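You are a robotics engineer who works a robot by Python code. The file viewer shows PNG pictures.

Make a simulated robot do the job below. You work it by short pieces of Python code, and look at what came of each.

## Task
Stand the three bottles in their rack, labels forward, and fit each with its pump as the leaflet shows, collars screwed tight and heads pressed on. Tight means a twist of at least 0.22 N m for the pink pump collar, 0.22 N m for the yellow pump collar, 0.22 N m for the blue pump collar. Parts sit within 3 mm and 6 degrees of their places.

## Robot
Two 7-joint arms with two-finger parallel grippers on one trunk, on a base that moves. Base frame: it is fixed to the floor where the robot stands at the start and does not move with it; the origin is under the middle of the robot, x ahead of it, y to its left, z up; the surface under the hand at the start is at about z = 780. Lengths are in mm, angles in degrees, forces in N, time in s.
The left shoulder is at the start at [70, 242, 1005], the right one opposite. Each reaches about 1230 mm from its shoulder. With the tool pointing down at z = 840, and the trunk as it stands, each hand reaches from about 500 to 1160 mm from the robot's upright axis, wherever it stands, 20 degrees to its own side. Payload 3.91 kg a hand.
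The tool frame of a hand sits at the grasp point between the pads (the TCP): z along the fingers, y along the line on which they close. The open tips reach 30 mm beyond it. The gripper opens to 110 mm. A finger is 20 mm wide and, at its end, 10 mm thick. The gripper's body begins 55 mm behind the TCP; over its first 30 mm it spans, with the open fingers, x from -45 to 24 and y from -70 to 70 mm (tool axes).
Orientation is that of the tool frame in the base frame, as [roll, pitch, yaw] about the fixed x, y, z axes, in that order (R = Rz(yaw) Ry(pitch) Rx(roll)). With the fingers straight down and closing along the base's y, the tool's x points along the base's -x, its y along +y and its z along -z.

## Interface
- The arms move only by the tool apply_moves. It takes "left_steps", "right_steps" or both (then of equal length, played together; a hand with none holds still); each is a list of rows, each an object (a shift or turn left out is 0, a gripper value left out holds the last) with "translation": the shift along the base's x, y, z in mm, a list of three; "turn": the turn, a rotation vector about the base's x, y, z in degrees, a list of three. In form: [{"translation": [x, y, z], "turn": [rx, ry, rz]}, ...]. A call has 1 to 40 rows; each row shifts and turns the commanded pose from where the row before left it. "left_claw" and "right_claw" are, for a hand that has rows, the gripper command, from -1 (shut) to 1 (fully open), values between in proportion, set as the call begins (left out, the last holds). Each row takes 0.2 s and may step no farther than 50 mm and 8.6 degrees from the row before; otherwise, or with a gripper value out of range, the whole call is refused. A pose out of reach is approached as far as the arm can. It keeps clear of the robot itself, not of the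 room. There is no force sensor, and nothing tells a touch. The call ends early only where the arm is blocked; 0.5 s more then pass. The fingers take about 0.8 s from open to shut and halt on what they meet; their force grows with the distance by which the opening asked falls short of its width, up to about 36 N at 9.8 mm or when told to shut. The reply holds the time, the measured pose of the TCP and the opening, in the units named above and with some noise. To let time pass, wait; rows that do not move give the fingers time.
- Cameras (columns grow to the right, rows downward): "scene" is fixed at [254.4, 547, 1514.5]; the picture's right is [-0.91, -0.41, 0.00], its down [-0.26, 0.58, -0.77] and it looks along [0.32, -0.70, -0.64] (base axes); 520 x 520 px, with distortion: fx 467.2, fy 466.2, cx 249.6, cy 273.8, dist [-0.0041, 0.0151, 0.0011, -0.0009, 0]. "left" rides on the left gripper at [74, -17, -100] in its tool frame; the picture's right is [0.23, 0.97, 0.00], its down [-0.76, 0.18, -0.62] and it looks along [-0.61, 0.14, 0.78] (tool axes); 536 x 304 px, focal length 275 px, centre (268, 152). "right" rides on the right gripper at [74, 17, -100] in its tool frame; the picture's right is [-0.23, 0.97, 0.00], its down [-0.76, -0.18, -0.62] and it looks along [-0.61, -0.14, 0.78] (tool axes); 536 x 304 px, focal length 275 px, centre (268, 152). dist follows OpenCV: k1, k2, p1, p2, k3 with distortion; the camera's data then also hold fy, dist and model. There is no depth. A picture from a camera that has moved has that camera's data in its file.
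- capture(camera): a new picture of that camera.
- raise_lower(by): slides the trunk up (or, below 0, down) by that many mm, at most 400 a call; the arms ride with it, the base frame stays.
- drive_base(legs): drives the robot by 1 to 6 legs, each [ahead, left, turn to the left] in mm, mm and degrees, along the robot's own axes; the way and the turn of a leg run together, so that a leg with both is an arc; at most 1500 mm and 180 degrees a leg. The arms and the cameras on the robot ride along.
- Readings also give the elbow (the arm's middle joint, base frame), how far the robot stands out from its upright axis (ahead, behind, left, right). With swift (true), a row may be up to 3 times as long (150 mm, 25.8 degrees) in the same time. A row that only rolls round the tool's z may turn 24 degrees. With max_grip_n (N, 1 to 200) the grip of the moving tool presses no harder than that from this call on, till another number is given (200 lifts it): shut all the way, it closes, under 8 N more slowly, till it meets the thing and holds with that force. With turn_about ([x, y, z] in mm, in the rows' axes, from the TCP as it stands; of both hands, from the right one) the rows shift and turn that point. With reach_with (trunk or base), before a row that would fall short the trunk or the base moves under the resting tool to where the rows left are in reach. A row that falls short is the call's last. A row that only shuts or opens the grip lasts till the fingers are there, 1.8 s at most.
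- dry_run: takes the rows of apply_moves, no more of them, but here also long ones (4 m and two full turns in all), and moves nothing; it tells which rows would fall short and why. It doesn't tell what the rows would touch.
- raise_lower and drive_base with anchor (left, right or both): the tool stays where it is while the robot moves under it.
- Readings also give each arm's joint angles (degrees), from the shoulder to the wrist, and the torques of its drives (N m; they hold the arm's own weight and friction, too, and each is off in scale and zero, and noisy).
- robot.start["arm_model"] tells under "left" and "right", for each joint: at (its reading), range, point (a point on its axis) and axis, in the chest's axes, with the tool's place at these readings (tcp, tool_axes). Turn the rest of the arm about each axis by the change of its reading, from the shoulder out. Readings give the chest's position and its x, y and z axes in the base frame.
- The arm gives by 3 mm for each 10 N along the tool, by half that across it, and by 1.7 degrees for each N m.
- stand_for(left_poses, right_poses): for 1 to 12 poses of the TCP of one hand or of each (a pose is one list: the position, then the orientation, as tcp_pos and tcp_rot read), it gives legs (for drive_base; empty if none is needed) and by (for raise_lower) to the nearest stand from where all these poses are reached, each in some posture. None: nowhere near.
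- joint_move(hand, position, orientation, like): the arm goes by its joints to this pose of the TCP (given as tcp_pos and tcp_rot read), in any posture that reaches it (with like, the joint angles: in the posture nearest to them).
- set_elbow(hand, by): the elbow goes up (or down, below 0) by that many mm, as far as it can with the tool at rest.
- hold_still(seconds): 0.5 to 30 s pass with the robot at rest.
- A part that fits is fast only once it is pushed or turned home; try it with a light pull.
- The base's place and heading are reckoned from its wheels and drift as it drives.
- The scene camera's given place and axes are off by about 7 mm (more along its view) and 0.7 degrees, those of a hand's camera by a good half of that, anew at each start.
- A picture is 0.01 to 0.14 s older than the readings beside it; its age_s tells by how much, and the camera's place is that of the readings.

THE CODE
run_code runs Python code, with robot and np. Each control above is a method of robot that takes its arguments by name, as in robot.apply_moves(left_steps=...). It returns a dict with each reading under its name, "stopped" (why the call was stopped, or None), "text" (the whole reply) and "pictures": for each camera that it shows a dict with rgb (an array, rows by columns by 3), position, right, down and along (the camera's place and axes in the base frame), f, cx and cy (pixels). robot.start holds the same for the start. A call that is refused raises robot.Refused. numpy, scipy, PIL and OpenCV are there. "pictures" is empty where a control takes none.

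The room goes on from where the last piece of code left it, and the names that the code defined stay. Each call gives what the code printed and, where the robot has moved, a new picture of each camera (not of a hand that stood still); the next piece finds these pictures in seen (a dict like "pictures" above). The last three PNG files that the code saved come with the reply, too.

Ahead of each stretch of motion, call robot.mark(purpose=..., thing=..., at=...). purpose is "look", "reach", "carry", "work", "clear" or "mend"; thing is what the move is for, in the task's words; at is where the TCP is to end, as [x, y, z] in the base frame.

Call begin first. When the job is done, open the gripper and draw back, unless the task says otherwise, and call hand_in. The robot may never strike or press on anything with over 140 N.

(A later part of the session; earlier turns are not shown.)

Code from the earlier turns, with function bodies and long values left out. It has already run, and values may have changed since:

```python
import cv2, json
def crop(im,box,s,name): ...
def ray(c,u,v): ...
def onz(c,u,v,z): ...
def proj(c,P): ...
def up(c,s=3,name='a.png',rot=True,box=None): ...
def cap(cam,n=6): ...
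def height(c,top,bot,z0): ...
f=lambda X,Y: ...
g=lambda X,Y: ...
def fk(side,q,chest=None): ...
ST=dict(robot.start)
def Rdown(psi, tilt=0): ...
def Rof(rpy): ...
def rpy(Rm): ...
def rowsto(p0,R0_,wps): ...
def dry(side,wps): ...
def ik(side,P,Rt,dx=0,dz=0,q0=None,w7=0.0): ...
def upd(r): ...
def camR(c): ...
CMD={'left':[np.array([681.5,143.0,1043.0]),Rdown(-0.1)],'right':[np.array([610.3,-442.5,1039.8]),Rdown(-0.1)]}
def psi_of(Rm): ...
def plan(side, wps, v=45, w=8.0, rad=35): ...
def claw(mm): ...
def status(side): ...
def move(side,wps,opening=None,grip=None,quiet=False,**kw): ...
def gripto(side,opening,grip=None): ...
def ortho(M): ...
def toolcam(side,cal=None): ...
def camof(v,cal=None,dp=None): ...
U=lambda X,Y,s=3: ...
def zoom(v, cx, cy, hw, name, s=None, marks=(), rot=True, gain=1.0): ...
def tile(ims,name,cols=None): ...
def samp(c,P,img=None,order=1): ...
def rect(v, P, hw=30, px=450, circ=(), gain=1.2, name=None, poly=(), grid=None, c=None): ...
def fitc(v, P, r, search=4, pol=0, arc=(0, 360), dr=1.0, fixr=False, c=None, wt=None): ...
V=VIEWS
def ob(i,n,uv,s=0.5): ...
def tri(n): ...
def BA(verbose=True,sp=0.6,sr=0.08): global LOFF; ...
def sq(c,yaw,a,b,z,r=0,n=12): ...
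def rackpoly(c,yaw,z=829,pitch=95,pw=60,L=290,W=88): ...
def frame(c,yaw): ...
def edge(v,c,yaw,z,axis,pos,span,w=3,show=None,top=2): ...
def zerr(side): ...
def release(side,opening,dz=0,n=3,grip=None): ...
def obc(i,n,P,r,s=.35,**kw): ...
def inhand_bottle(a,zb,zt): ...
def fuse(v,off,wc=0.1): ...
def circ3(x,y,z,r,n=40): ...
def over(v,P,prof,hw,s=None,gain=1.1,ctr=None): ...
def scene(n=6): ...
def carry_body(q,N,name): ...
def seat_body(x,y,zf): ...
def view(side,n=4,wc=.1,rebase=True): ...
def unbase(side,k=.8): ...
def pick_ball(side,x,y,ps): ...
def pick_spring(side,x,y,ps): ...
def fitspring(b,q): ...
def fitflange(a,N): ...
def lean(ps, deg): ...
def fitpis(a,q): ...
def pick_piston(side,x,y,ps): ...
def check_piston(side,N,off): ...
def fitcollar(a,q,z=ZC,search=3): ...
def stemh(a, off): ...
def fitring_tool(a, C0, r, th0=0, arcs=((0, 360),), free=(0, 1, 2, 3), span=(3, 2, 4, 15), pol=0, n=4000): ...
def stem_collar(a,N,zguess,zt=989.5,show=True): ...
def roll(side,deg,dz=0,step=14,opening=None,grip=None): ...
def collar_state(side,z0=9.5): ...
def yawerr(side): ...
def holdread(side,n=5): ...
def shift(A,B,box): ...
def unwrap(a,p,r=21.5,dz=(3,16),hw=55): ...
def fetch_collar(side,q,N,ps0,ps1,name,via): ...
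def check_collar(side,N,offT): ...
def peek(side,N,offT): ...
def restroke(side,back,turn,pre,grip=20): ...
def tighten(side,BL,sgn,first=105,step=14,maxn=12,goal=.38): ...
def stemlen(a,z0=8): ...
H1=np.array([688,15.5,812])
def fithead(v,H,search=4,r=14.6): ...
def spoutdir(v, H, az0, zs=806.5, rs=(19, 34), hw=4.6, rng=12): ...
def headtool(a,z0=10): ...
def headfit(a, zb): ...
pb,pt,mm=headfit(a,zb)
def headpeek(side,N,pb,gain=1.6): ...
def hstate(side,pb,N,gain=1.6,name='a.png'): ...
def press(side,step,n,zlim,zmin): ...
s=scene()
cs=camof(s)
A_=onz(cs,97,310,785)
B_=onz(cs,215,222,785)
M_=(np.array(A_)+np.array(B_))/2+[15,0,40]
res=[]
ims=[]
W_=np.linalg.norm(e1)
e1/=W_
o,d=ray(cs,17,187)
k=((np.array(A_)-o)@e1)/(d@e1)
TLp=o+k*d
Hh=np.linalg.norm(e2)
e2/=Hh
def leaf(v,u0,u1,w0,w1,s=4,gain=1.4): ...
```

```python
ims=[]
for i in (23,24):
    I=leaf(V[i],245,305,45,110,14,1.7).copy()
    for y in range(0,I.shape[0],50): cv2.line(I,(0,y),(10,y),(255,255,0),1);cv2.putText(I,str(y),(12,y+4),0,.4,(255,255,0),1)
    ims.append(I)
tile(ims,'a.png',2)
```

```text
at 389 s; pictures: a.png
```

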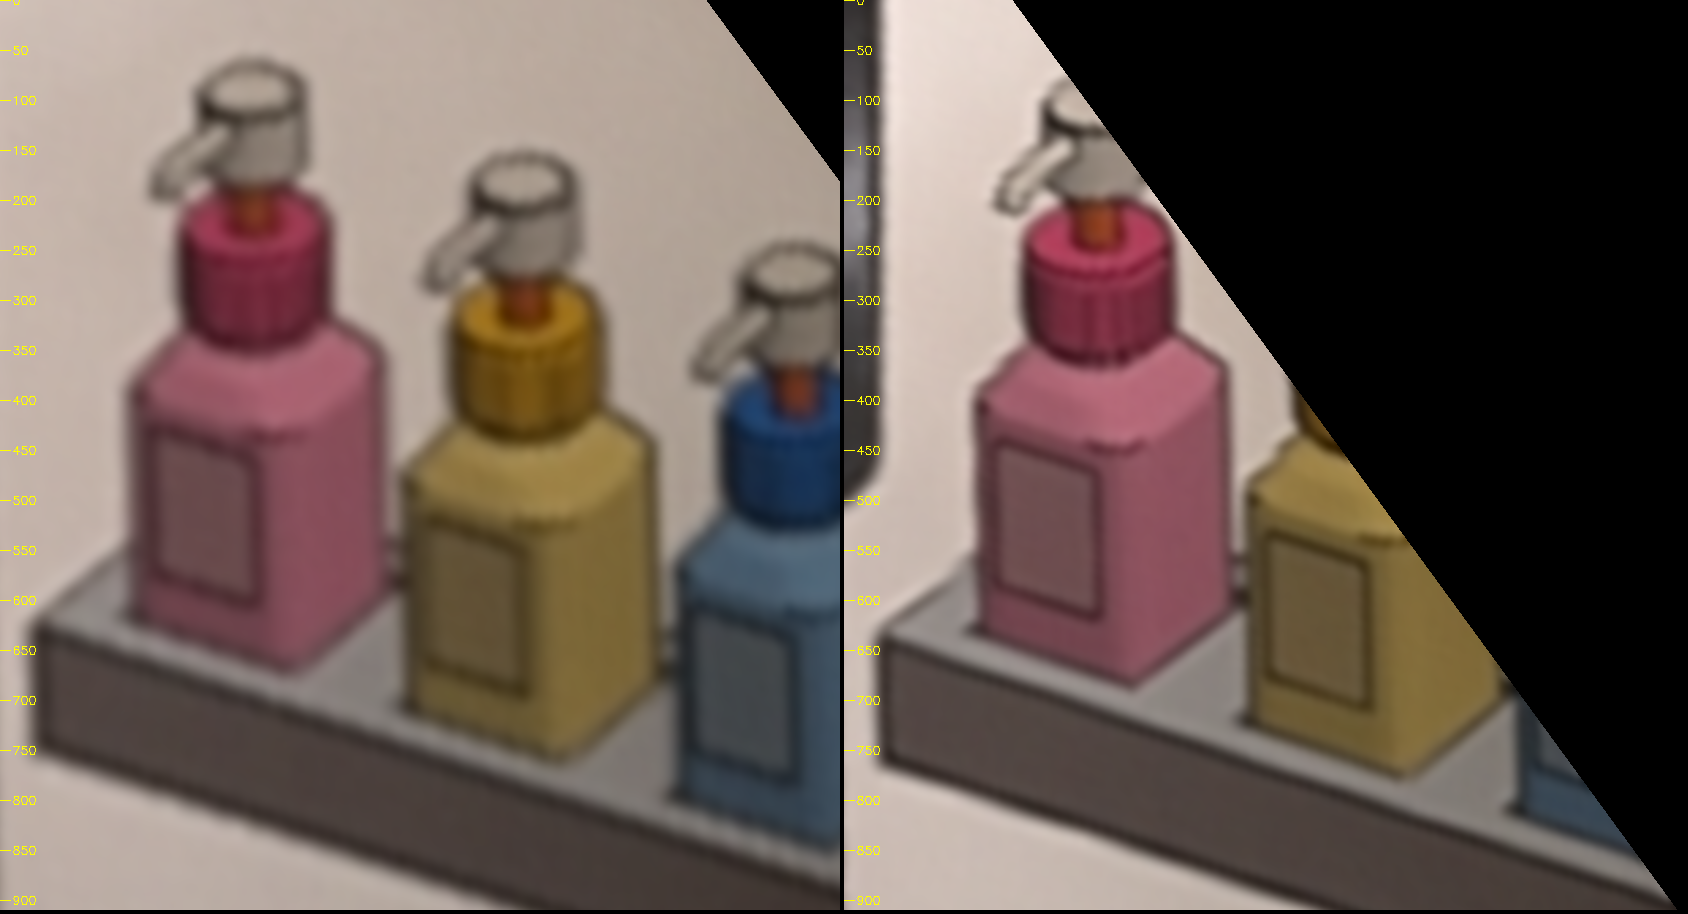

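```python
a0=view('left',rebase=False);s0=scene()
P=CMD['left'][0].copy()
move('left',[(np.array([P[0],P[1],1016]),-187,6)])
a1=view('left',rebase=False);s1=scene()
tile([zoom(a0,268,85,55,None,s=5,gain=1.7),zoom(a1,268,85,55,None,s=5,gain=1.7),zoom(s0,285,270,45,None,s=6),zoom(s1,285,270,45,None,s=6)],'a.png',2)
print('collar shift in scene',shift(s0,s1,(272,260,298,300)),'head',shift(s0,s1,(284,236,306,250)))
```

```text
view 164 left at [ 490.3 -109.  1011.5] fused-cmd [-0.3  0.   9. ] [-0.02, -0.09, 0.1] cum [-0.4  1.1  8.9]
left t 389.8 cmd [ 490.6 -109.  1016. ] -187 err [-0.7  0.1  0.6] [0.1, -0.01, 0.2] open 29.1 q [103.5, 19.7, -82.1, 107.8, 105.7, -97.5, -96.7] tq [52.65, 1.8, 10.57, -3.75, 0.21, 0.11, -0.44]
view 166 left at [ 489.8 -109.6 1016.3] fused-cmd [-0.8 -0.6  0.3] [0.04, 0.05, 0.14] cum [-0.9  0.5  0.2]
collar shift in scene ([0.39, -0.53], 0.949) head ([0.39, -1.77], 0.923)
at 390 s; pictures: scene, left, a.png
```

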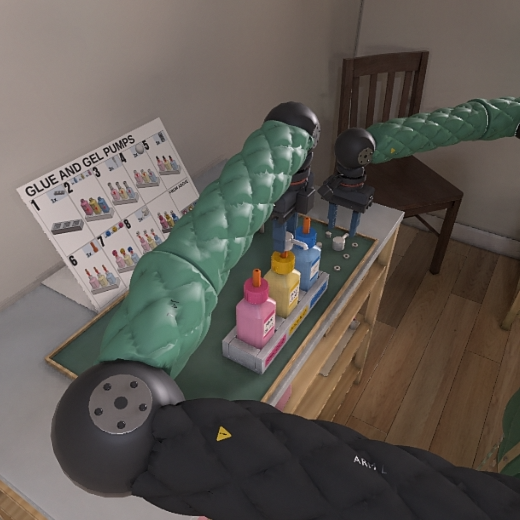

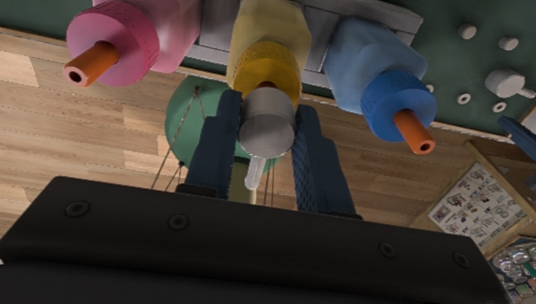

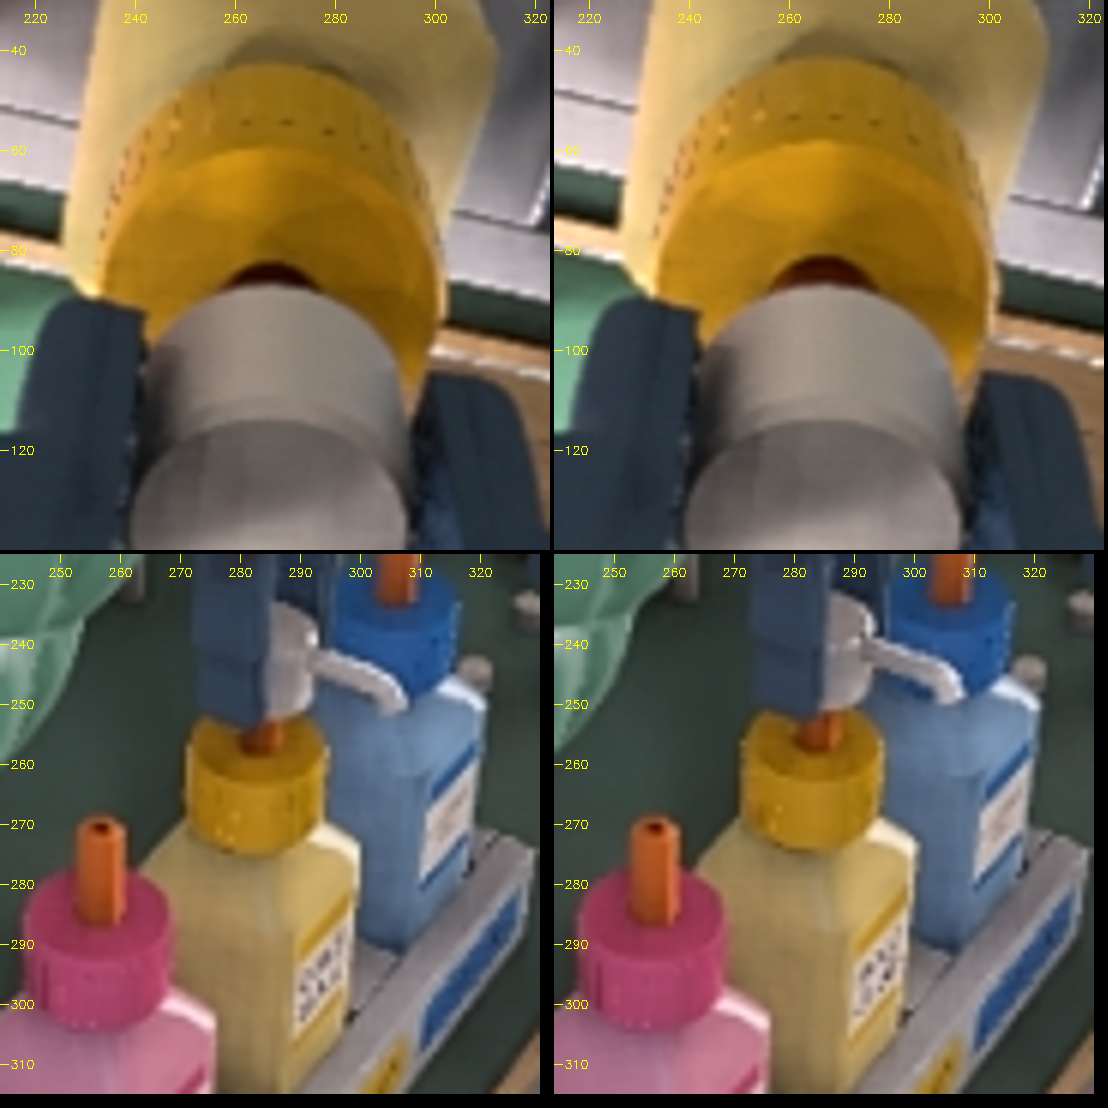

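```python
P=CMD['left'][0].copy()
move('left',[(np.array([P[0],P[1],1003]),-187,5)])
print(ST['left_tcp_pos'])
z0=ST['left_tcp_pos'][2]
for k in range(3):
    press('left',2.5,1,20,990)
    if ST['left_tcp_pos'][2]<z0-1.5: break
im=hstate('left',pb,(490.3,-109))
s2=scene()
print('collar shift in scene',shift(s0,s2,(272,260,298,300)),'head',shift(s0,s2,(288,236,306,250)))
zoom(s2,285,250,35,'b.png',s=10)
```

```text
left t 391.0 cmd [ 490.6 -109.  1003. ] -187 err [-0.9  0.8  9.8] [-0.12, -0.19, 0.2] open 29.1 q [103.0, 19.7, -82.2, 107.8, 105.0, -97.3, -96.7] tq [38.23, 0.57, 2.91, -1.5, 0.45, 0.37, -0.41]
[489.7, -108.2, 1012.8]
t 391.4 cmd z 1000.5 pos [489.6, -108.5, 1012.7] zerr 12.2 tq [35.67, -0.35, 1.43, -0.86, 0.55, 0.44, -0.46] None
t 391.8 cmd z 998.0 pos [489.4, -108.2, 1012.5] zerr 14.5 tq [31.21, -0.01, -0.45, -0.42, 0.68, 0.13, -0.4] None
t 392.3 cmd z 995.5 pos [490.4, -109.3, 1010.5] zerr 15.0 tq [30.19, -0.64, -1.05, 0.02, 0.43, 0.36, -0.45] None
view 168 left at [ 490.8 -109.6 1009.3] fused-cmd [ 0.2 -0.6 13.8] [-0.07, -0.19, 0.12] cum [ 0.   0.5 13.7]
base [-1.4  0.4 32.8] 6.84 top [-2.3  0.3  9.8] 5.15
zerr 15.0 head base [ 489.5 -109.8  976.5] collar (array([ 489.9, -109.2,  956. ]), 21.1, 2.4)
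collar shift in scene ([0.29, -0.18], 0.952) head ([0.38, -0.16], 0.963)
at 393 s; pictures: scene, left, a.png, b.png
```

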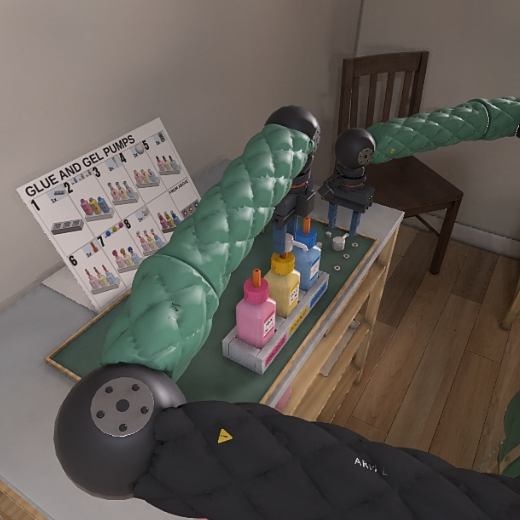

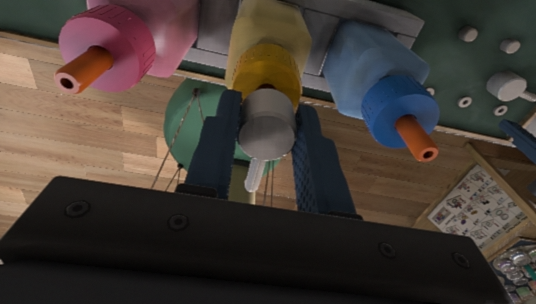

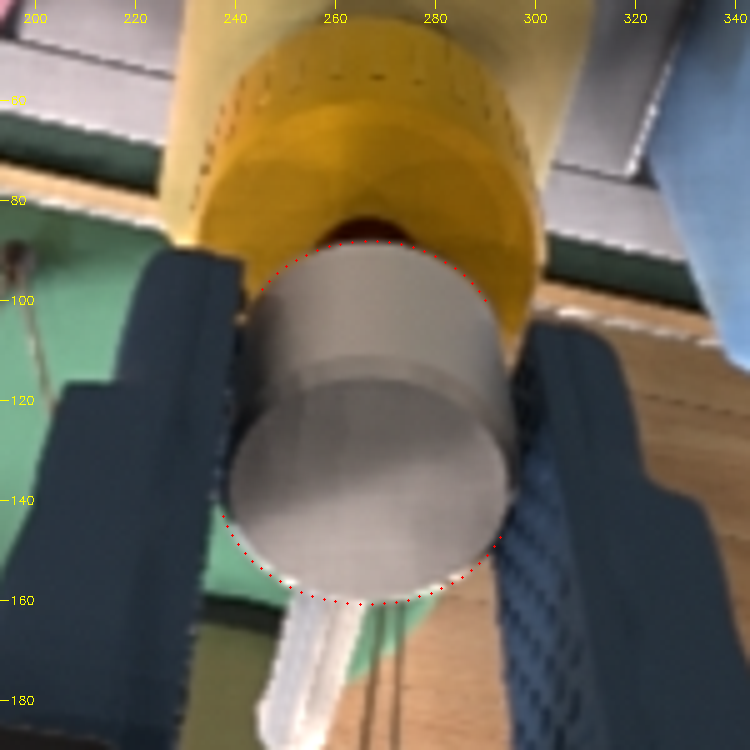

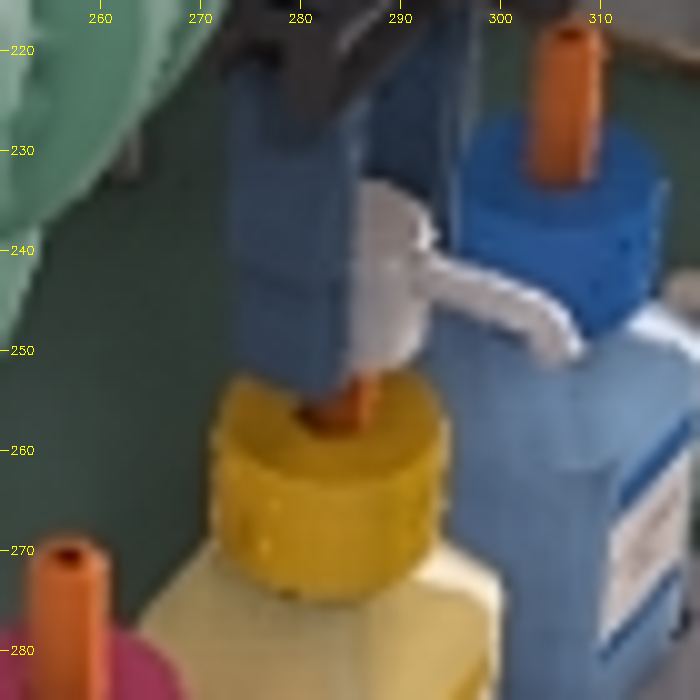

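```python
print([(i,V[i].get('side')) for i in range(151,170)])
sb=V[157];sb0=V[153]
for nm,x in [('153',sb0),('31N',s0),('pull',s1),('50N',s2)]:
    print(nm,'label',shift(sb,x,(286,282,300,308)),'collar low',shift(sb,x,(270,264,298,280)),'pink ref',shift(sb,x,(240,296,276,336)),'shoulder',shift(sb,x,(288,266,302,282)))
cs=camof(sb)
for nm,Q in [('label',[463,-106,870]),('collar',[490,-109,940])]:
    Q=np.array(Q,float);print(nm,[np.round(proj(cs,Q+e)[0]-proj(cs,Q)[0],3).tolist() for e in np.eye(3)])
```

```text
[(151, 'left'), (152, 'left'), (153, 'scene'), (154, 'left'), (155, 'left'), (156, 'left'), (157, 'scene'), (158, 'left'), (159, 'left'), (160, 'left'), (161, 'scene'), (162, 'left'), (163, 'scene'), (164, 'left'), (165, 'scene'), (166, 'left'), (167, 'scene'), (168, 'left'), (169, 'scene')]
153 label ([0.02, -0.02], 0.999) collar low ([0.01, -0.01], 0.996) pink ref ([0.01, 0.02], 0.996) shoulder ([-0.01, -0.03], 0.999)
31N label ([0.03, 0.15], 0.978) collar low ([-0.0, 0.05], 0.989) pink ref ([-0.0, 0.01], 0.998) shoulder ([0.07, 0.04], 0.996)
pull label ([0.32, -0.34], 0.834) collar low ([0.37, -0.56], 0.98) pink ref ([0.01, -0.01], 0.999) shoulder ([0.41, -0.61], 0.978)
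50N label ([0.31, -0.2], 0.839) collar low ([0.29, -0.19], 0.982) pink ref ([0.03, 0.01], 0.997) shoulder ([0.28, -0.2], 0.983)
label [[-0.472, -0.147], [-0.182, 0.312], [0.032, -0.368]]
collar [[-0.486, -0.141], [-0.197, 0.299], [0.025, -0.406]]
at 393 s; pictures: none, as the robot has not moved
```

```python
P=CMD['left'][0].copy()
move('left',[(np.array([P[0],P[1],1018.3]),-187,7)])
a1=view('left',rebase=False);s3=scene()
for nm,x in [('pull2',s3)]:
    print(nm,'label',shift(sb,x,(286,282,300,308)),'collar low',shift(sb,x,(270,264,298,280)),'pink ref',shift(sb,x,(240,296,276,336)),'shoulder',shift(sb,x,(288,266,302,282)))
print('head',shift(s2,s3,(288,236,306,250)))
tile([zoom(V[168],268,85,55,None,s=5,gain=1.7),zoom(a1,268,85,55,None,s=5,gain=1.7),zoom(s2,285,270,45,None,s=6),zoom(s3,285,270,45,None,s=6)],'a.png',2)
```

```text
left t 393.9 cmd [ 490.6 -109.  1018.3] -187 err [-0.4 -0.6 -0.3] [0.01, 0.1, 0.3] open 29.1 q [103.9, 19.7, -82.2, 107.6, 106.0, -97.5, -96.8] tq [52.96, 2.16, 10.75, -3.89, 0.19, 0.04, -0.38]
view 170 left at [ 490.6 -109.6 1018.1] fused-cmd [ 0.1 -0.6 -0.2] [0.02, 0.09, 0.16] cum [-0.1  0.5 -0.3]
pull2 label ([0.57, -1.61], 0.822) collar low ([0.74, -2.1], 0.963) pink ref ([0.03, -0.01], 0.996) shoulder ([0.79, -2.01], 0.984)
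head ([0.37, -3.1], 0.95)
at 394 s; pictures: scene, left, a.png
```

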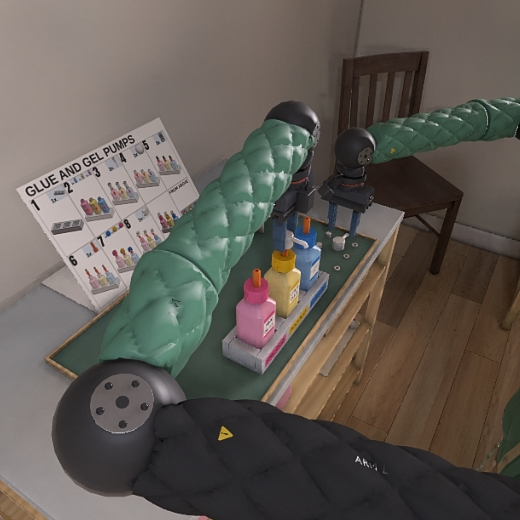

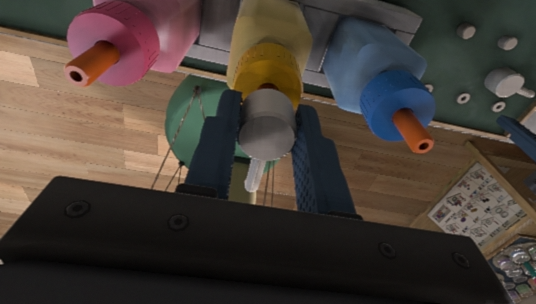

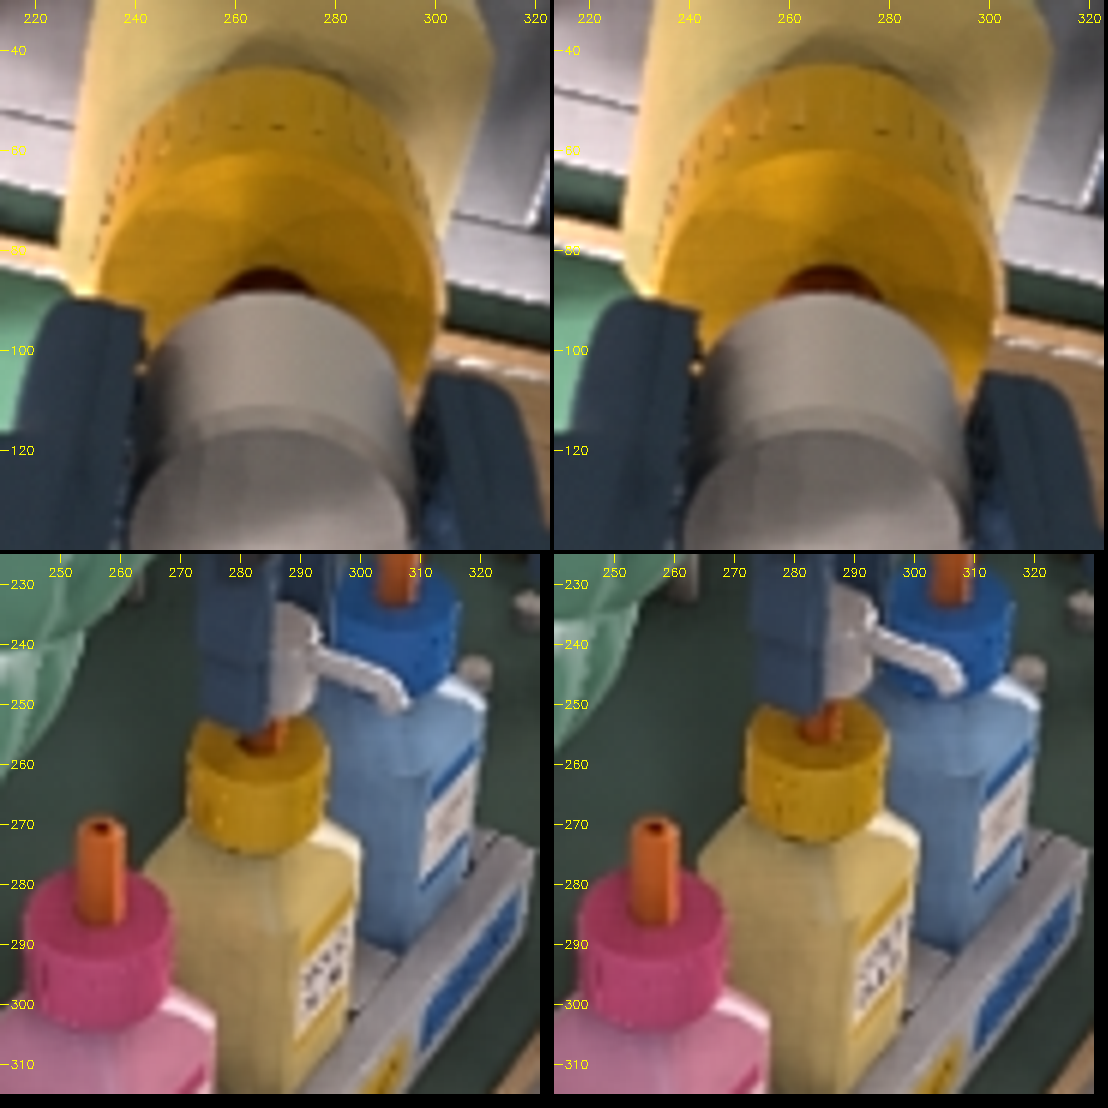

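```python
P=CMD['left'][0].copy()
move('left',[(np.array([P[0]+.8,P[1]+.6,1009.6]),-187,4)])
robot.mark(purpose='clear',thing='pump head on the yellow bottle',at=[491,-108.5,1060])
release('left',46,0,n=2)
a=view('left',rebase=False)
Hy=fithead(a,(490,-109,1002),search=3)[0];print(Hy,spoutdir(a,Hy,173,zs=997.5,hw=4.2))
for i in (142,147,149): 
    print(i,spoutdir(V[i],H1,171,hw=4.2))
P=CMD['left'][0].copy()
move('left',[(np.array([P[0],P[1],1050]),-187,25)])
robot.mark(purpose='reach',thing='pump head for the pink bottle',at=[688.5,16,821])
unbase('left')
move('left',[(np.array([600,-40,1058]),-188,40),(np.array([688.5,16,960]),-189,42),(np.array([688.5,16,864]),-189,30)])
b=view('left')
h=fithead(b,(688.5,16,810.5));print(h,spoutdir(b,h[0],171,hw=4.2))
s4=scene()
print('label',shift(sb,s4,(286,282,300,308)),'collar low',shift(sb,s4,(270,264,298,280)))
tile([rect(b,(688.5,16,810.5),50,500,gain=1.5,circ=[(*h[0][:2],14.6)]),zoom(s4,280,270,50,None,s=5)],'a.png')
```

```text
left t 395.4 cmd [ 491.4 -108.4 1009.6] -187 err [-1.1  0.   0.8] [-0.09, 0.11, 0.3] open 29.1 q [103.4, 19.9, -82.4, 107.9, 105.5, -97.1, -96.9] tq [47.84, 2.65, 8.81, -2.89, 0.16, -0.01, -0.47]
left t 397.0 cmd [ 491.4 -108.4 1009.6] -187 err [-0.4 -0.9 -0.4] [-0.08, 0.21, 0.3] open 45.9 q [103.3, 19.9, -82.4, 107.9, 105.4, -97.1, -96.8] tq [52.04, 2.0, 10.82, -3.74, 0.36, 0.04, -0.39]
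view 172 left at [ 490.7 -109.1 1009.7] fused-cmd [-0.6 -0.7  0.1] [-0.05, 0.12, 0.2] cum [-0.8  0.4 -0. ]
[ 488.4 -109.4 1002. ] [268.9 174.   -0.2   4.2]
142 [ 93.6 170.5  -1.    4.7]
147 [ 90.4 170.5  -2.    4.7]
149 [ 93.9 168.5   0.5   4.7]
left t 398.1 cmd [ 491.4 -108.4 1050. ] -187 err [-0.7 -0.3 -2. ] [-0.08, 0.21, 0.2] open 45.9 q [105.5, 19.5, -80.8, 106.1, 107.9, -99.1, -97.4] tq [52.51, 2.56, 10.64, -3.48, 0.38, 0.14, -0.39]
left t 400.7 cmd [688.5  16.  864. ] -189 err [0.2 1.3 1.9] [-0.21, -0.07, 0.4] open 45.9 q [93.5, 27.5, -88.8, 92.5, 92.9, -92.2, -123.5] tq [57.93, 2.34, 11.25, -1.11, 0.17, 0.16, -0.48]
view 173 left at [688.4  16.9 865.5] fused-cmd [-0.1  0.9  1.5] [-0.13, 0.03, 0.25] cum [-0.1  1.1  1.5]
(array([689.5,  15.3, 810.5]), 14.99, 10.1) [360.9 168.5   0.2   4.2]
label ([-0.01, 0.11], 0.916) collar low ([-0.02, -0.13], 0.978)
at 401 s; pictures: scene, left, a.png
```

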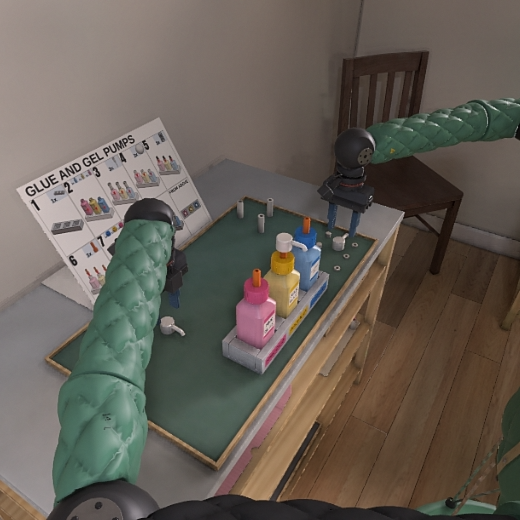

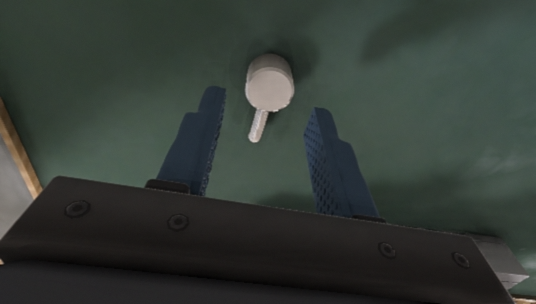

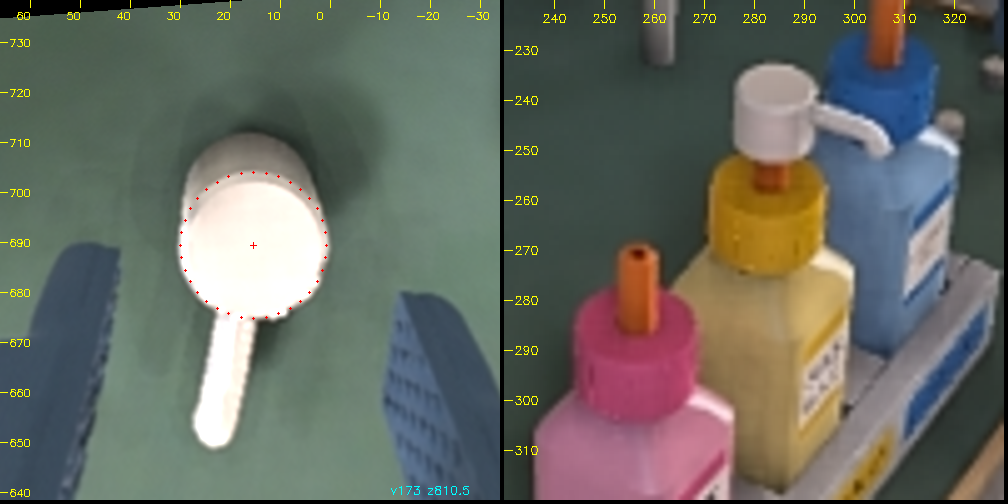

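```python
move('left',[(np.array([689.4,15.3,838]),-191,14),(np.array([689.4,15.3,821.3]),-191,10)])
b=view('left');h=fithead(b,(689.5,15.3,810.5));print(h)
d=np.clip((h[0]-b['cmd'][0])[:2]*.7,-2,2)
P=CMD['left'][0].copy()
move('left',[(P+[d[0],d[1],0],-191,10)],opening=0,grip=34)
if ST['left_opening']>32: gripto('left',0)
a=view('left',rebase=False)
zb=a['cmd'][0][2]-787.6
pb,pt,mm=headfit(a,zb)
print(spoutdir(a,a['cmd'][0]+a['cmd'][1]@pb,169,hw=4.2))
zoom(a,268,135,65,'a.png',s=5,marks=mm,gain=1.3)
```

```text
left t 402.2 cmd [689.4  15.3 821.3] -191 err [ 0.8 -0.2 -0.6] [0.14, 0.18, 0.4] open 45.9 q [90.6, 27.3, -89.7, 92.3, 90.3, -90.3, -125.5] tq [59.29, 1.96, 11.62, -0.5, 0.27, 0.13, -0.4]
view 175 left at [690.   14.6 820.7] fused-cmd [ 0.6 -0.7 -0.6] [0.06, 0.12, 0.25] cum [0.5 0.5 0.9]
(array([688.3,  15.4, 810.5]), 14.26, 8.3)
left t 403.0 cmd [688.8  15.1 820.7] -191 err [-0.4  0.9 -1.7] [0.14, 0.18, -0.1] open 28.9 q [90.6, 27.3, -89.7, 92.5, 90.3, -90.4, -125.8] tq [58.3, 1.1, 11.0, -0.38, 0.38, 0.11, -0.41]
view 176 left at [688.6  15.5 819.8] fused-cmd [-0.2  0.4 -0.9] [0.08, 0.15, -0.11] cum [ 0.3  0.8 -0. ]
base [ 1.2  0.1 32.2] 6.07 top [ 1.3 -0.4  9.2] 7.38
[366.  168.    0.2   4.2]
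at 403 s; pictures: scene, left, a.png
```

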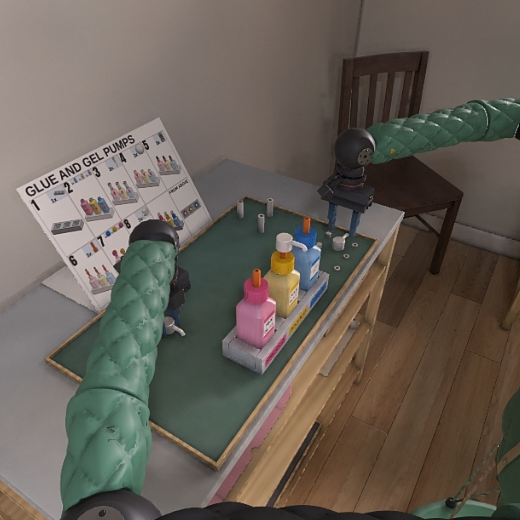

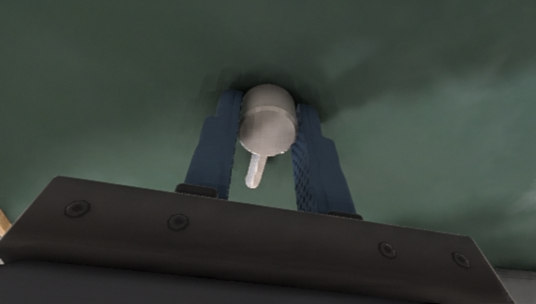

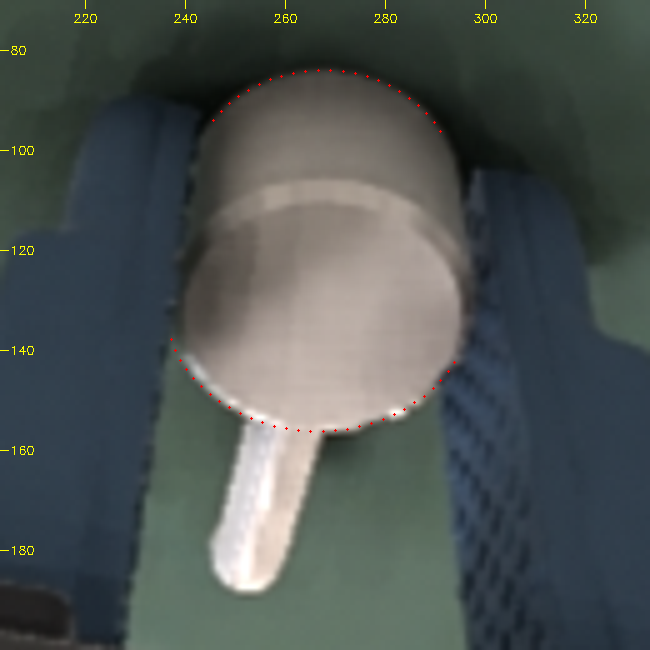

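```python
robot.mark(purpose='carry',thing='pump head for the pink bottle',at=[501,-14,1012])
unbase('left')
move('left',[(np.array([680,14,930]),-190,40),(np.array([580,0,1055]),-187,42),(np.array([501.2,-14.3,1052]),-186,30),(np.array([501.2,-14.3,1027]),-186,12)],rad=25)
b,col,Hb=headpeek('left',(502,-14),pb)
print(spoutdir(b,Hb,173,zs=Hb[2]+19.5,hw=4.2))
```

```text
left t 405.7 cmd [ 501.2  -14.3 1027. ] -186 err [ 0.6  0.5 -0.1] [0.03, 0.3, -0.1] open 28.9 q [103.3, 29.5, -81.1, 112.2, 106.5, -99.4, -101.1] tq [51.59, 0.74, 10.64, -3.59, 0.25, 0.15, -0.36]
view 177 left at [ 501.5  -14.1 1026.7] fused-cmd [ 0.3  0.2 -0.3] [-0.01, 0.24, -0.09] cum [ 0.4  0.3 -0.1]
head base [502.6 -14.3 994.5] collar (array([501.6, -15.3, 956. ]), 21.1, 3.1) hole (array([502. , -15.6, 956. ]), 6.9, 5.6) d [-0.9 -1. ]
[381.6 173.5   0.    4.2]
at 406 s; pictures: scene, left, a.png
```

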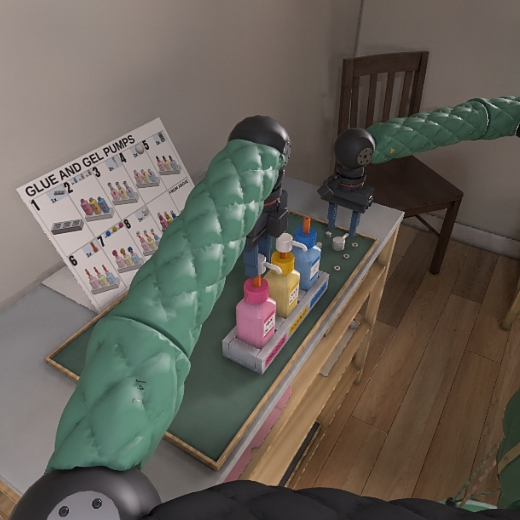

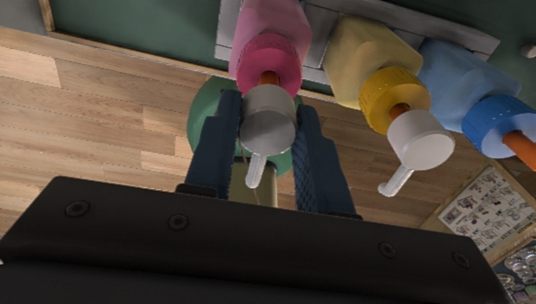

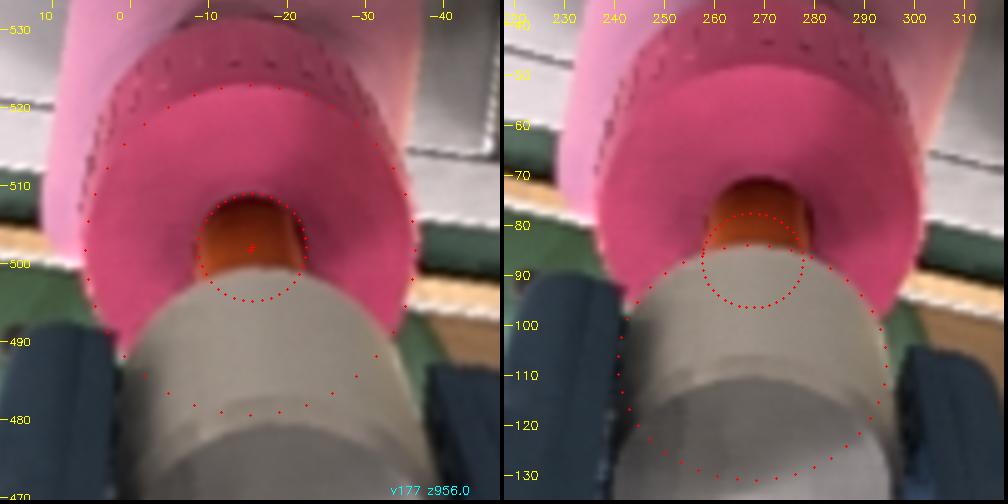

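```python
P=CMD['left'][0].copy();xy=P[:2]+[-1.0,-.6]
robot.mark(purpose='work',thing='pump head on the pink bottle',at=[xy[0],xy[1],1011.5])
sb=scene()
move('left',[(np.array([*xy,1024.5]),-186,3),(np.array([*xy,1015]),-186,4)])
if zerr('left')<2.2:
    move('left',[(np.array([*xy,1002]),-186,4)])
im=hstate('left',pb,(502,-15))
s0=scene();zoom(s0,260,280,35,'b.png',s=10)
```

```text
left t 407.0 cmd [ 500.5  -14.7 1015. ] -186 err [-0.3  1.3  0.4] [0.03, 0.3, -0.1] open 28.9 q [102.5, 29.7, -81.4, 112.8, 105.7, -98.9, -100.8] tq [50.44, 1.12, 10.35, -3.48, 0.23, 0.13, -0.42]
left t 408.3 cmd [ 500.5  -14.7 1002. ] -186 err [-0.5  0.4  9.9] [-0.03, -0.3, -0.2] open 28.9 q [102.6, 29.7, -82.1, 112.9, 105.1, -98.3, -100.9] tq [33.94, -1.01, 2.49, -0.68, 1.0, 0.53, -0.48]
view 179 left at [ 500.8  -14.8 1011.3] fused-cmd [ 0.3 -0.1  9.3] [-0.01, -0.23, -0.1] cum [0.7 0.2 9.2]
base [ 1.4  0.1 32.2] 7.34 top [1.2 0.1 9.2] 5.8
zerr 9.9 head base [502.2 -15.1 979.2] collar (array([501.7, -15.1, 956. ]), 21.1, 2.1)
at 408 s; pictures: scene, left, a.png, b.png
```

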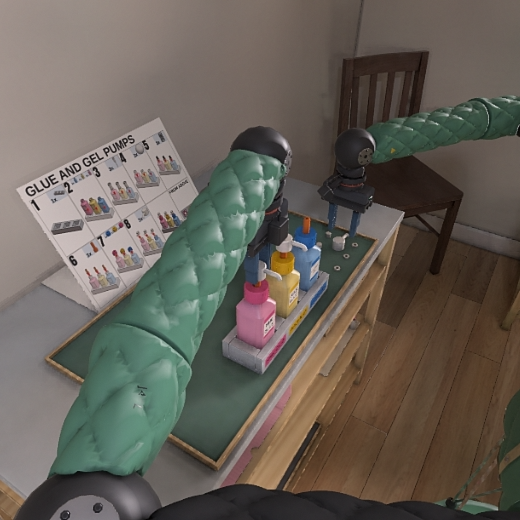

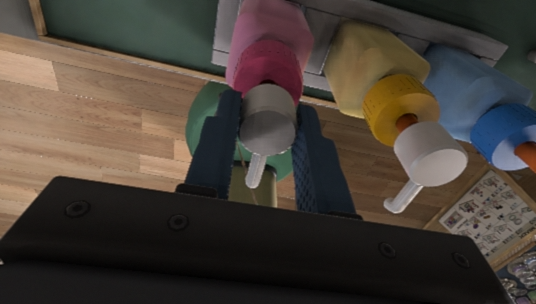

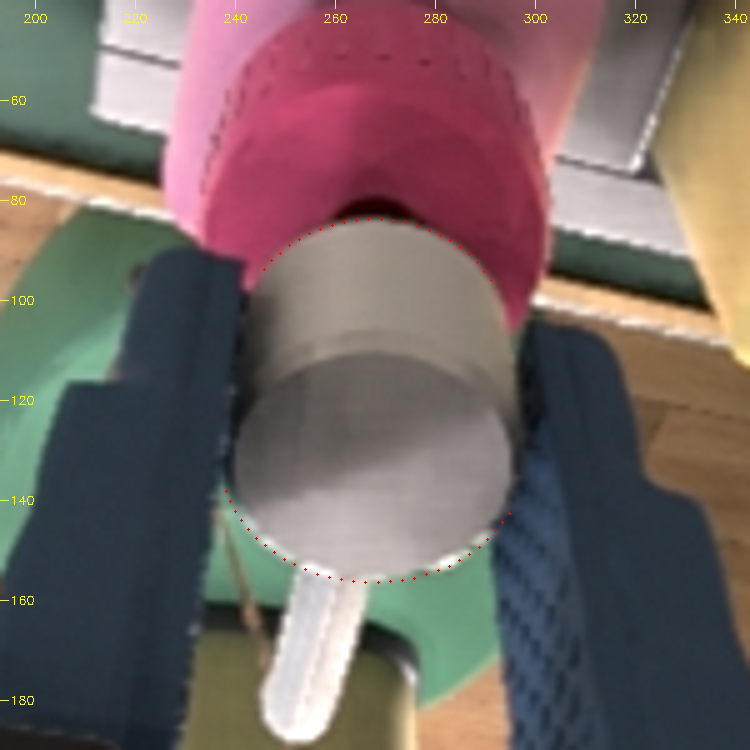

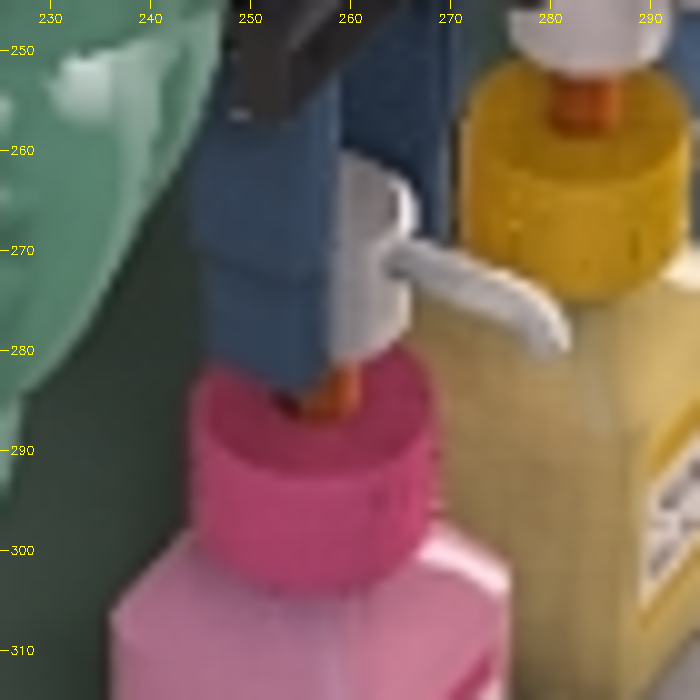

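```python
move('left',[(np.array([*xy,1018]),-186,7)])
s1=scene()
print('collar low',shift(s0,s1,(243,293,271,309)),'label',shift(s0,s1,(261,312,277,338)),'spout',shift(s0,s1,(262,264,284,282)),'rack',shift(s0,s1,(222,345,262,368)))
tile([zoom(s0,262,300,45,None,s=6),zoom(s1,262,300,45,None,s=6)],'a.png',2)
```

```text
left t 409.6 cmd [ 500.5  -14.7 1018. ] -186 err [-1.2  0.1  0. ] [-0.08, 0.21, 0.0] open 28.9 q [102.8, 29.6, -81.5, 112.7, 105.9, -98.9, -100.8] tq [51.12, 1.15, 10.6, -3.45, 0.44, 0.02, -0.45]
collar low ([1.11, -1.05], 0.973) label ([0.65, -0.93], 0.901) spout ([0.89, -2.4], 0.879) rack ([0.01, 0.11], 0.984)
at 410 s; pictures: scene, left, a.png
```

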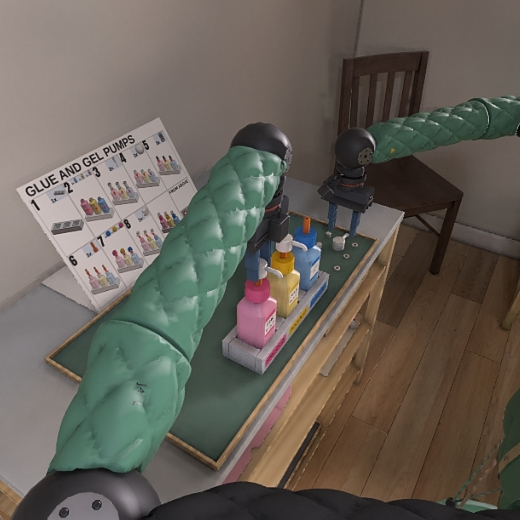

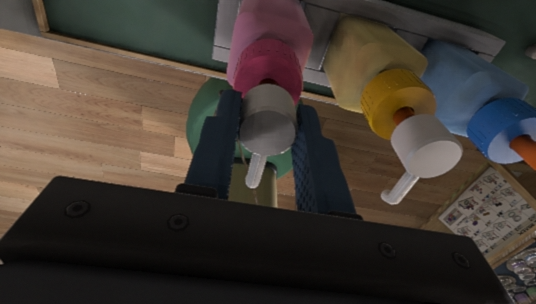

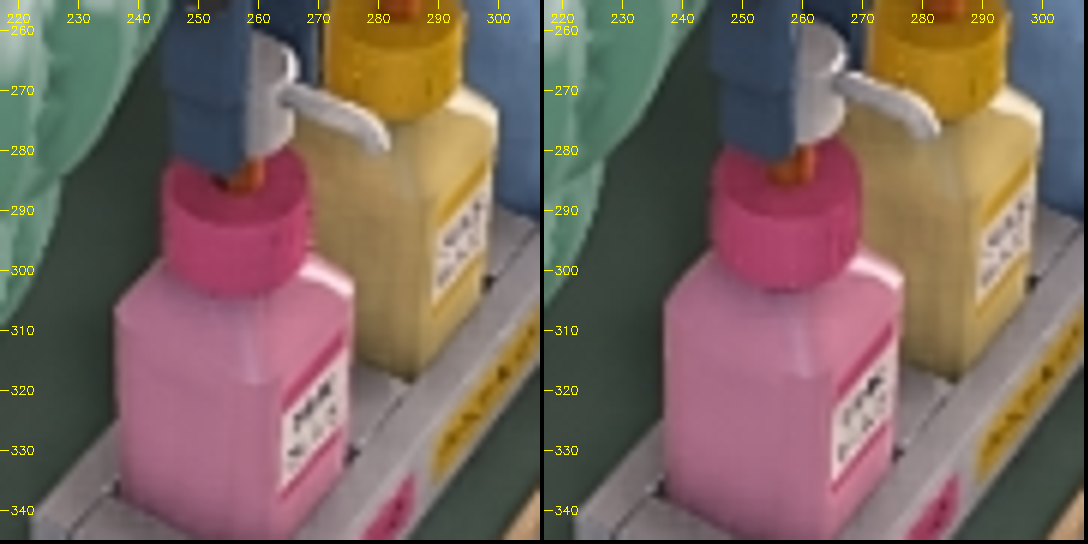

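```python
move('left',[(np.array([xy[0]+1.5,xy[1]+.2,1010.8]),-186,4)])
robot.mark(purpose='clear',thing='pump head on the pink bottle',at=[600,250,1060])
release('left',50,0,n=2)
a=view('left',rebase=False)
Hp=fithead(a,(502,-15,1002),search=3)[0];print(Hp,spoutdir(a,Hp,173,zs=997.5,hw=4.2))
Hy=fithead(a,(490,-109,1002),search=3)[0];print(Hy,spoutdir(a,Hy,173,zs=997.5,hw=4.2))
print(dry('left',[(np.array([502,-14,1062]),Rdown(-186)),(np.array([600,250,1060]),Rdown(-160))]))
P=CMD['left'][0].copy()
move('left',[(np.array([P[0],P[1],1068]),-186,25),(np.array([600,250,1066]),-160,42)],rad=18)
s=scene()
print('pink back',shift(sb,s,(243,293,271,309)),shift(sb,s,(261,312,277,338)))
b=view('right')
H3=np.array([453,-408.5,810.5]);h=fithead(b,H3);print(h,spoutdir(b,h[0],-103,hw=4.2))
tile([rect(b,H3,60,600,gain=1.1,circ=[(*h[0][:2],14.6)]),zoom(s,280,280,60,None,s=5)],'a.png')
```

```text
left t 410.2 cmd [ 502.   -14.5 1010.8] -186 err [-2.6  0.2  1.3] [-0.08, 0.21, 0.0] open 28.9 q [102.4, 29.7, -81.7, 112.8, 105.5, -98.6, -100.8] tq [47.59, 0.18, 9.51, -2.93, 0.3, 0.17, -0.42]
left t 411.1 cmd [ 502.   -14.5 1010.8] -186 err [-2.1  0.3 -0.9] [0.02, 0.2, 0.0] open 49.9 q [102.3, 29.7, -81.8, 112.9, 105.4, -98.6, -100.8] tq [50.1, 0.93, 10.41, -3.48, 0.25, 0.08, -0.49]
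view 182 left at [ 500.4  -14.3 1010.4] fused-cmd [-1.6  0.2 -0.4] [0.03, 0.14, -0.06] cum [-1.2  0.5 -0.5]
[ 499.9  -14.8 1002. ] [398.1 173.    0.2   4.2]
[ 490.3 -107.5 1002. ] [230.6 174.    1.2   4.2]
left every row is in reach
None
left t 413.6 cmd [ 600.  250. 1066.] -160 err [-1.1  2.2 -1.3] [-0.19, -0.07, -0.1] open 49.9 q [105.1, 50.4, -82.1, 104.5, 104.4, -105.6, -103.1] tq [47.05, -2.86, 10.58, -2.96, 0.14, 0.04, -0.42]
pink back ([0.52, -0.21], 0.981) ([0.5, -0.34], 0.856)
view 184 right at [ 449.9 -408.9  867.6] fused-cmd [ 0.6  0.1 -0.1] [-0.06, 0.13, -0.33] cum [ 0.8 -1.3 -0.5]
(array([ 452.7, -409. ,  810.5]), 14.92, 10.5) [ 289.  -104.     0.     4.2]
at 414 s; pictures: scene, left, a.png
```

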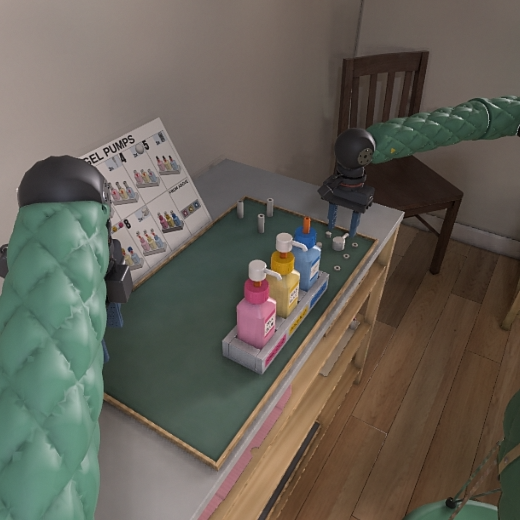

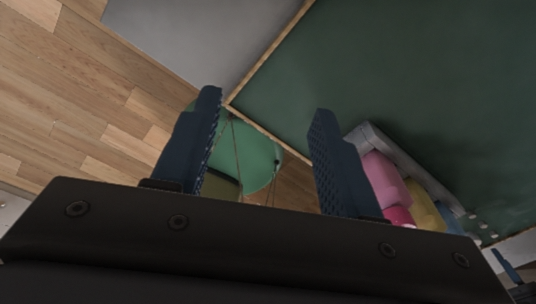

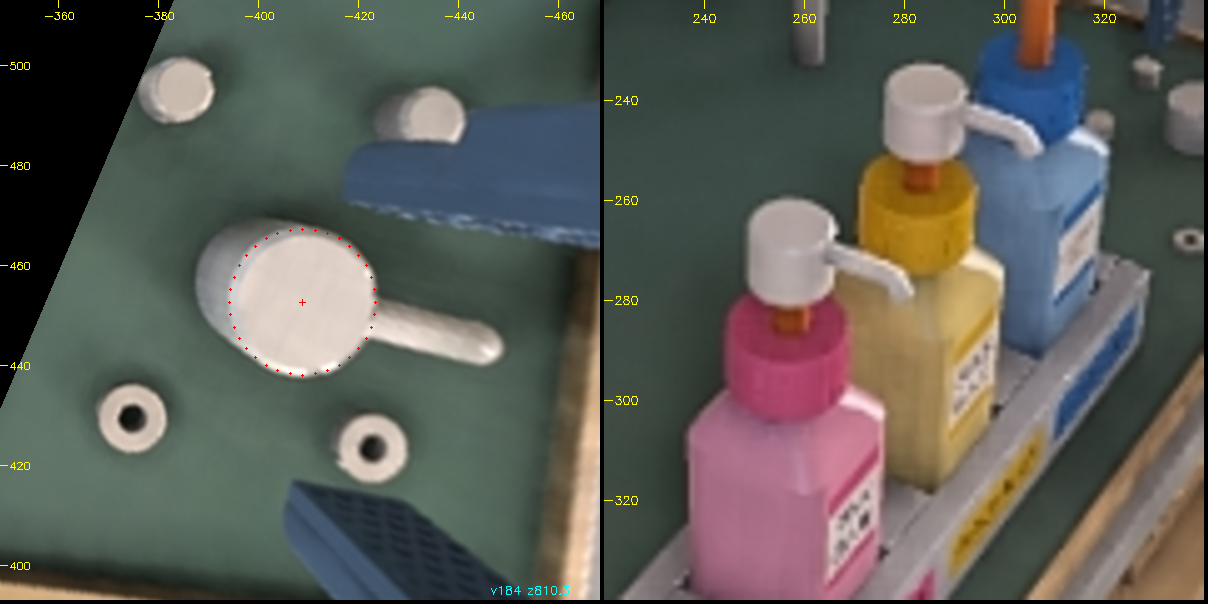

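```python
robot.mark(purpose='reach',thing='pump head for the blue bottle',at=[452.7,-409,821.5])
move('right',[(np.array([452.7,-409,840]),-104,14),(np.array([452.7,-409,822]),-104,10)],opening=42)
b=view('right');h=fithead(b,(452.7,-409,810.5));print(h)
d=np.clip((h[0]-b['cmd'][0])[:2]*.7,-2,2)
P=CMD['right'][0].copy()
move('right',[(P+[d[0],d[1],0],-104,10)],opening=0,grip=34)
if ST['right_opening']>32: gripto('right',0)
a=view('right',rebase=False)
zb=a['cmd'][0][2]-787.6
pb,pt,mm=headfit(a,zb)
print(spoutdir(a,a['cmd'][0]+a['cmd'][1]@pb,-104,hw=4.2))
zoom(a,257,135,65,'a.png',s=5,marks=mm,gain=1.1)
print(dry('right',[(np.array([452.7,-400,1000]),Rdown(-150)),(np.array([479,-204,1055]),Rdown(-187)),(np.array([479,-204,1002]),Rdown(-187))]))
```

```text
right t 414.8 cmd [ 452.7 -409.   822. ] -104 err [-0.4  1.4  0.9] [0.1, 0.39, -0.3] open 41.8 q [112.4, 76.2, -114.0, 126.8, -87.1, 84.9, -26.4] tq [38.04, -12.13, 22.79, 1.36, -0.42, -0.53, 0.2]
view 185 right at [ 452.6 -408.4  822.6] fused-cmd [-0.1  0.6  0.6] [0.12, 0.28, -0.22] cum [ 0.6 -0.7  0.1]
(array([ 452.9, -408.3,  810.5]), 14.8, 9.8)
right t 415.9 cmd [ 452.8 -408.3  822.6] -104 err [-0.2  0.8  0.8] [0.1, -0.02, -0.2] open 29.1 q [112.3, 76.3, -113.9, 126.9, -87.4, 84.9, -26.4] tq [36.22, -11.82, 21.57, 0.98, -0.21, -0.34, 0.21]
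view 186 right at [ 452.9 -408.2  823.3] fused-cmd [0.1 0.1 0.7] [0.07, 0.02, -0.17] cum [ 0.7 -0.6  0.8]
base [-0.5 -0.1 35.7] 7.47 top [-0.7 -0.  12.7] 7.93
[ 254.  -104.5    0.5    4.2]
right every row is in reach
None
at 416 s; pictures: scene, right, a.png
```

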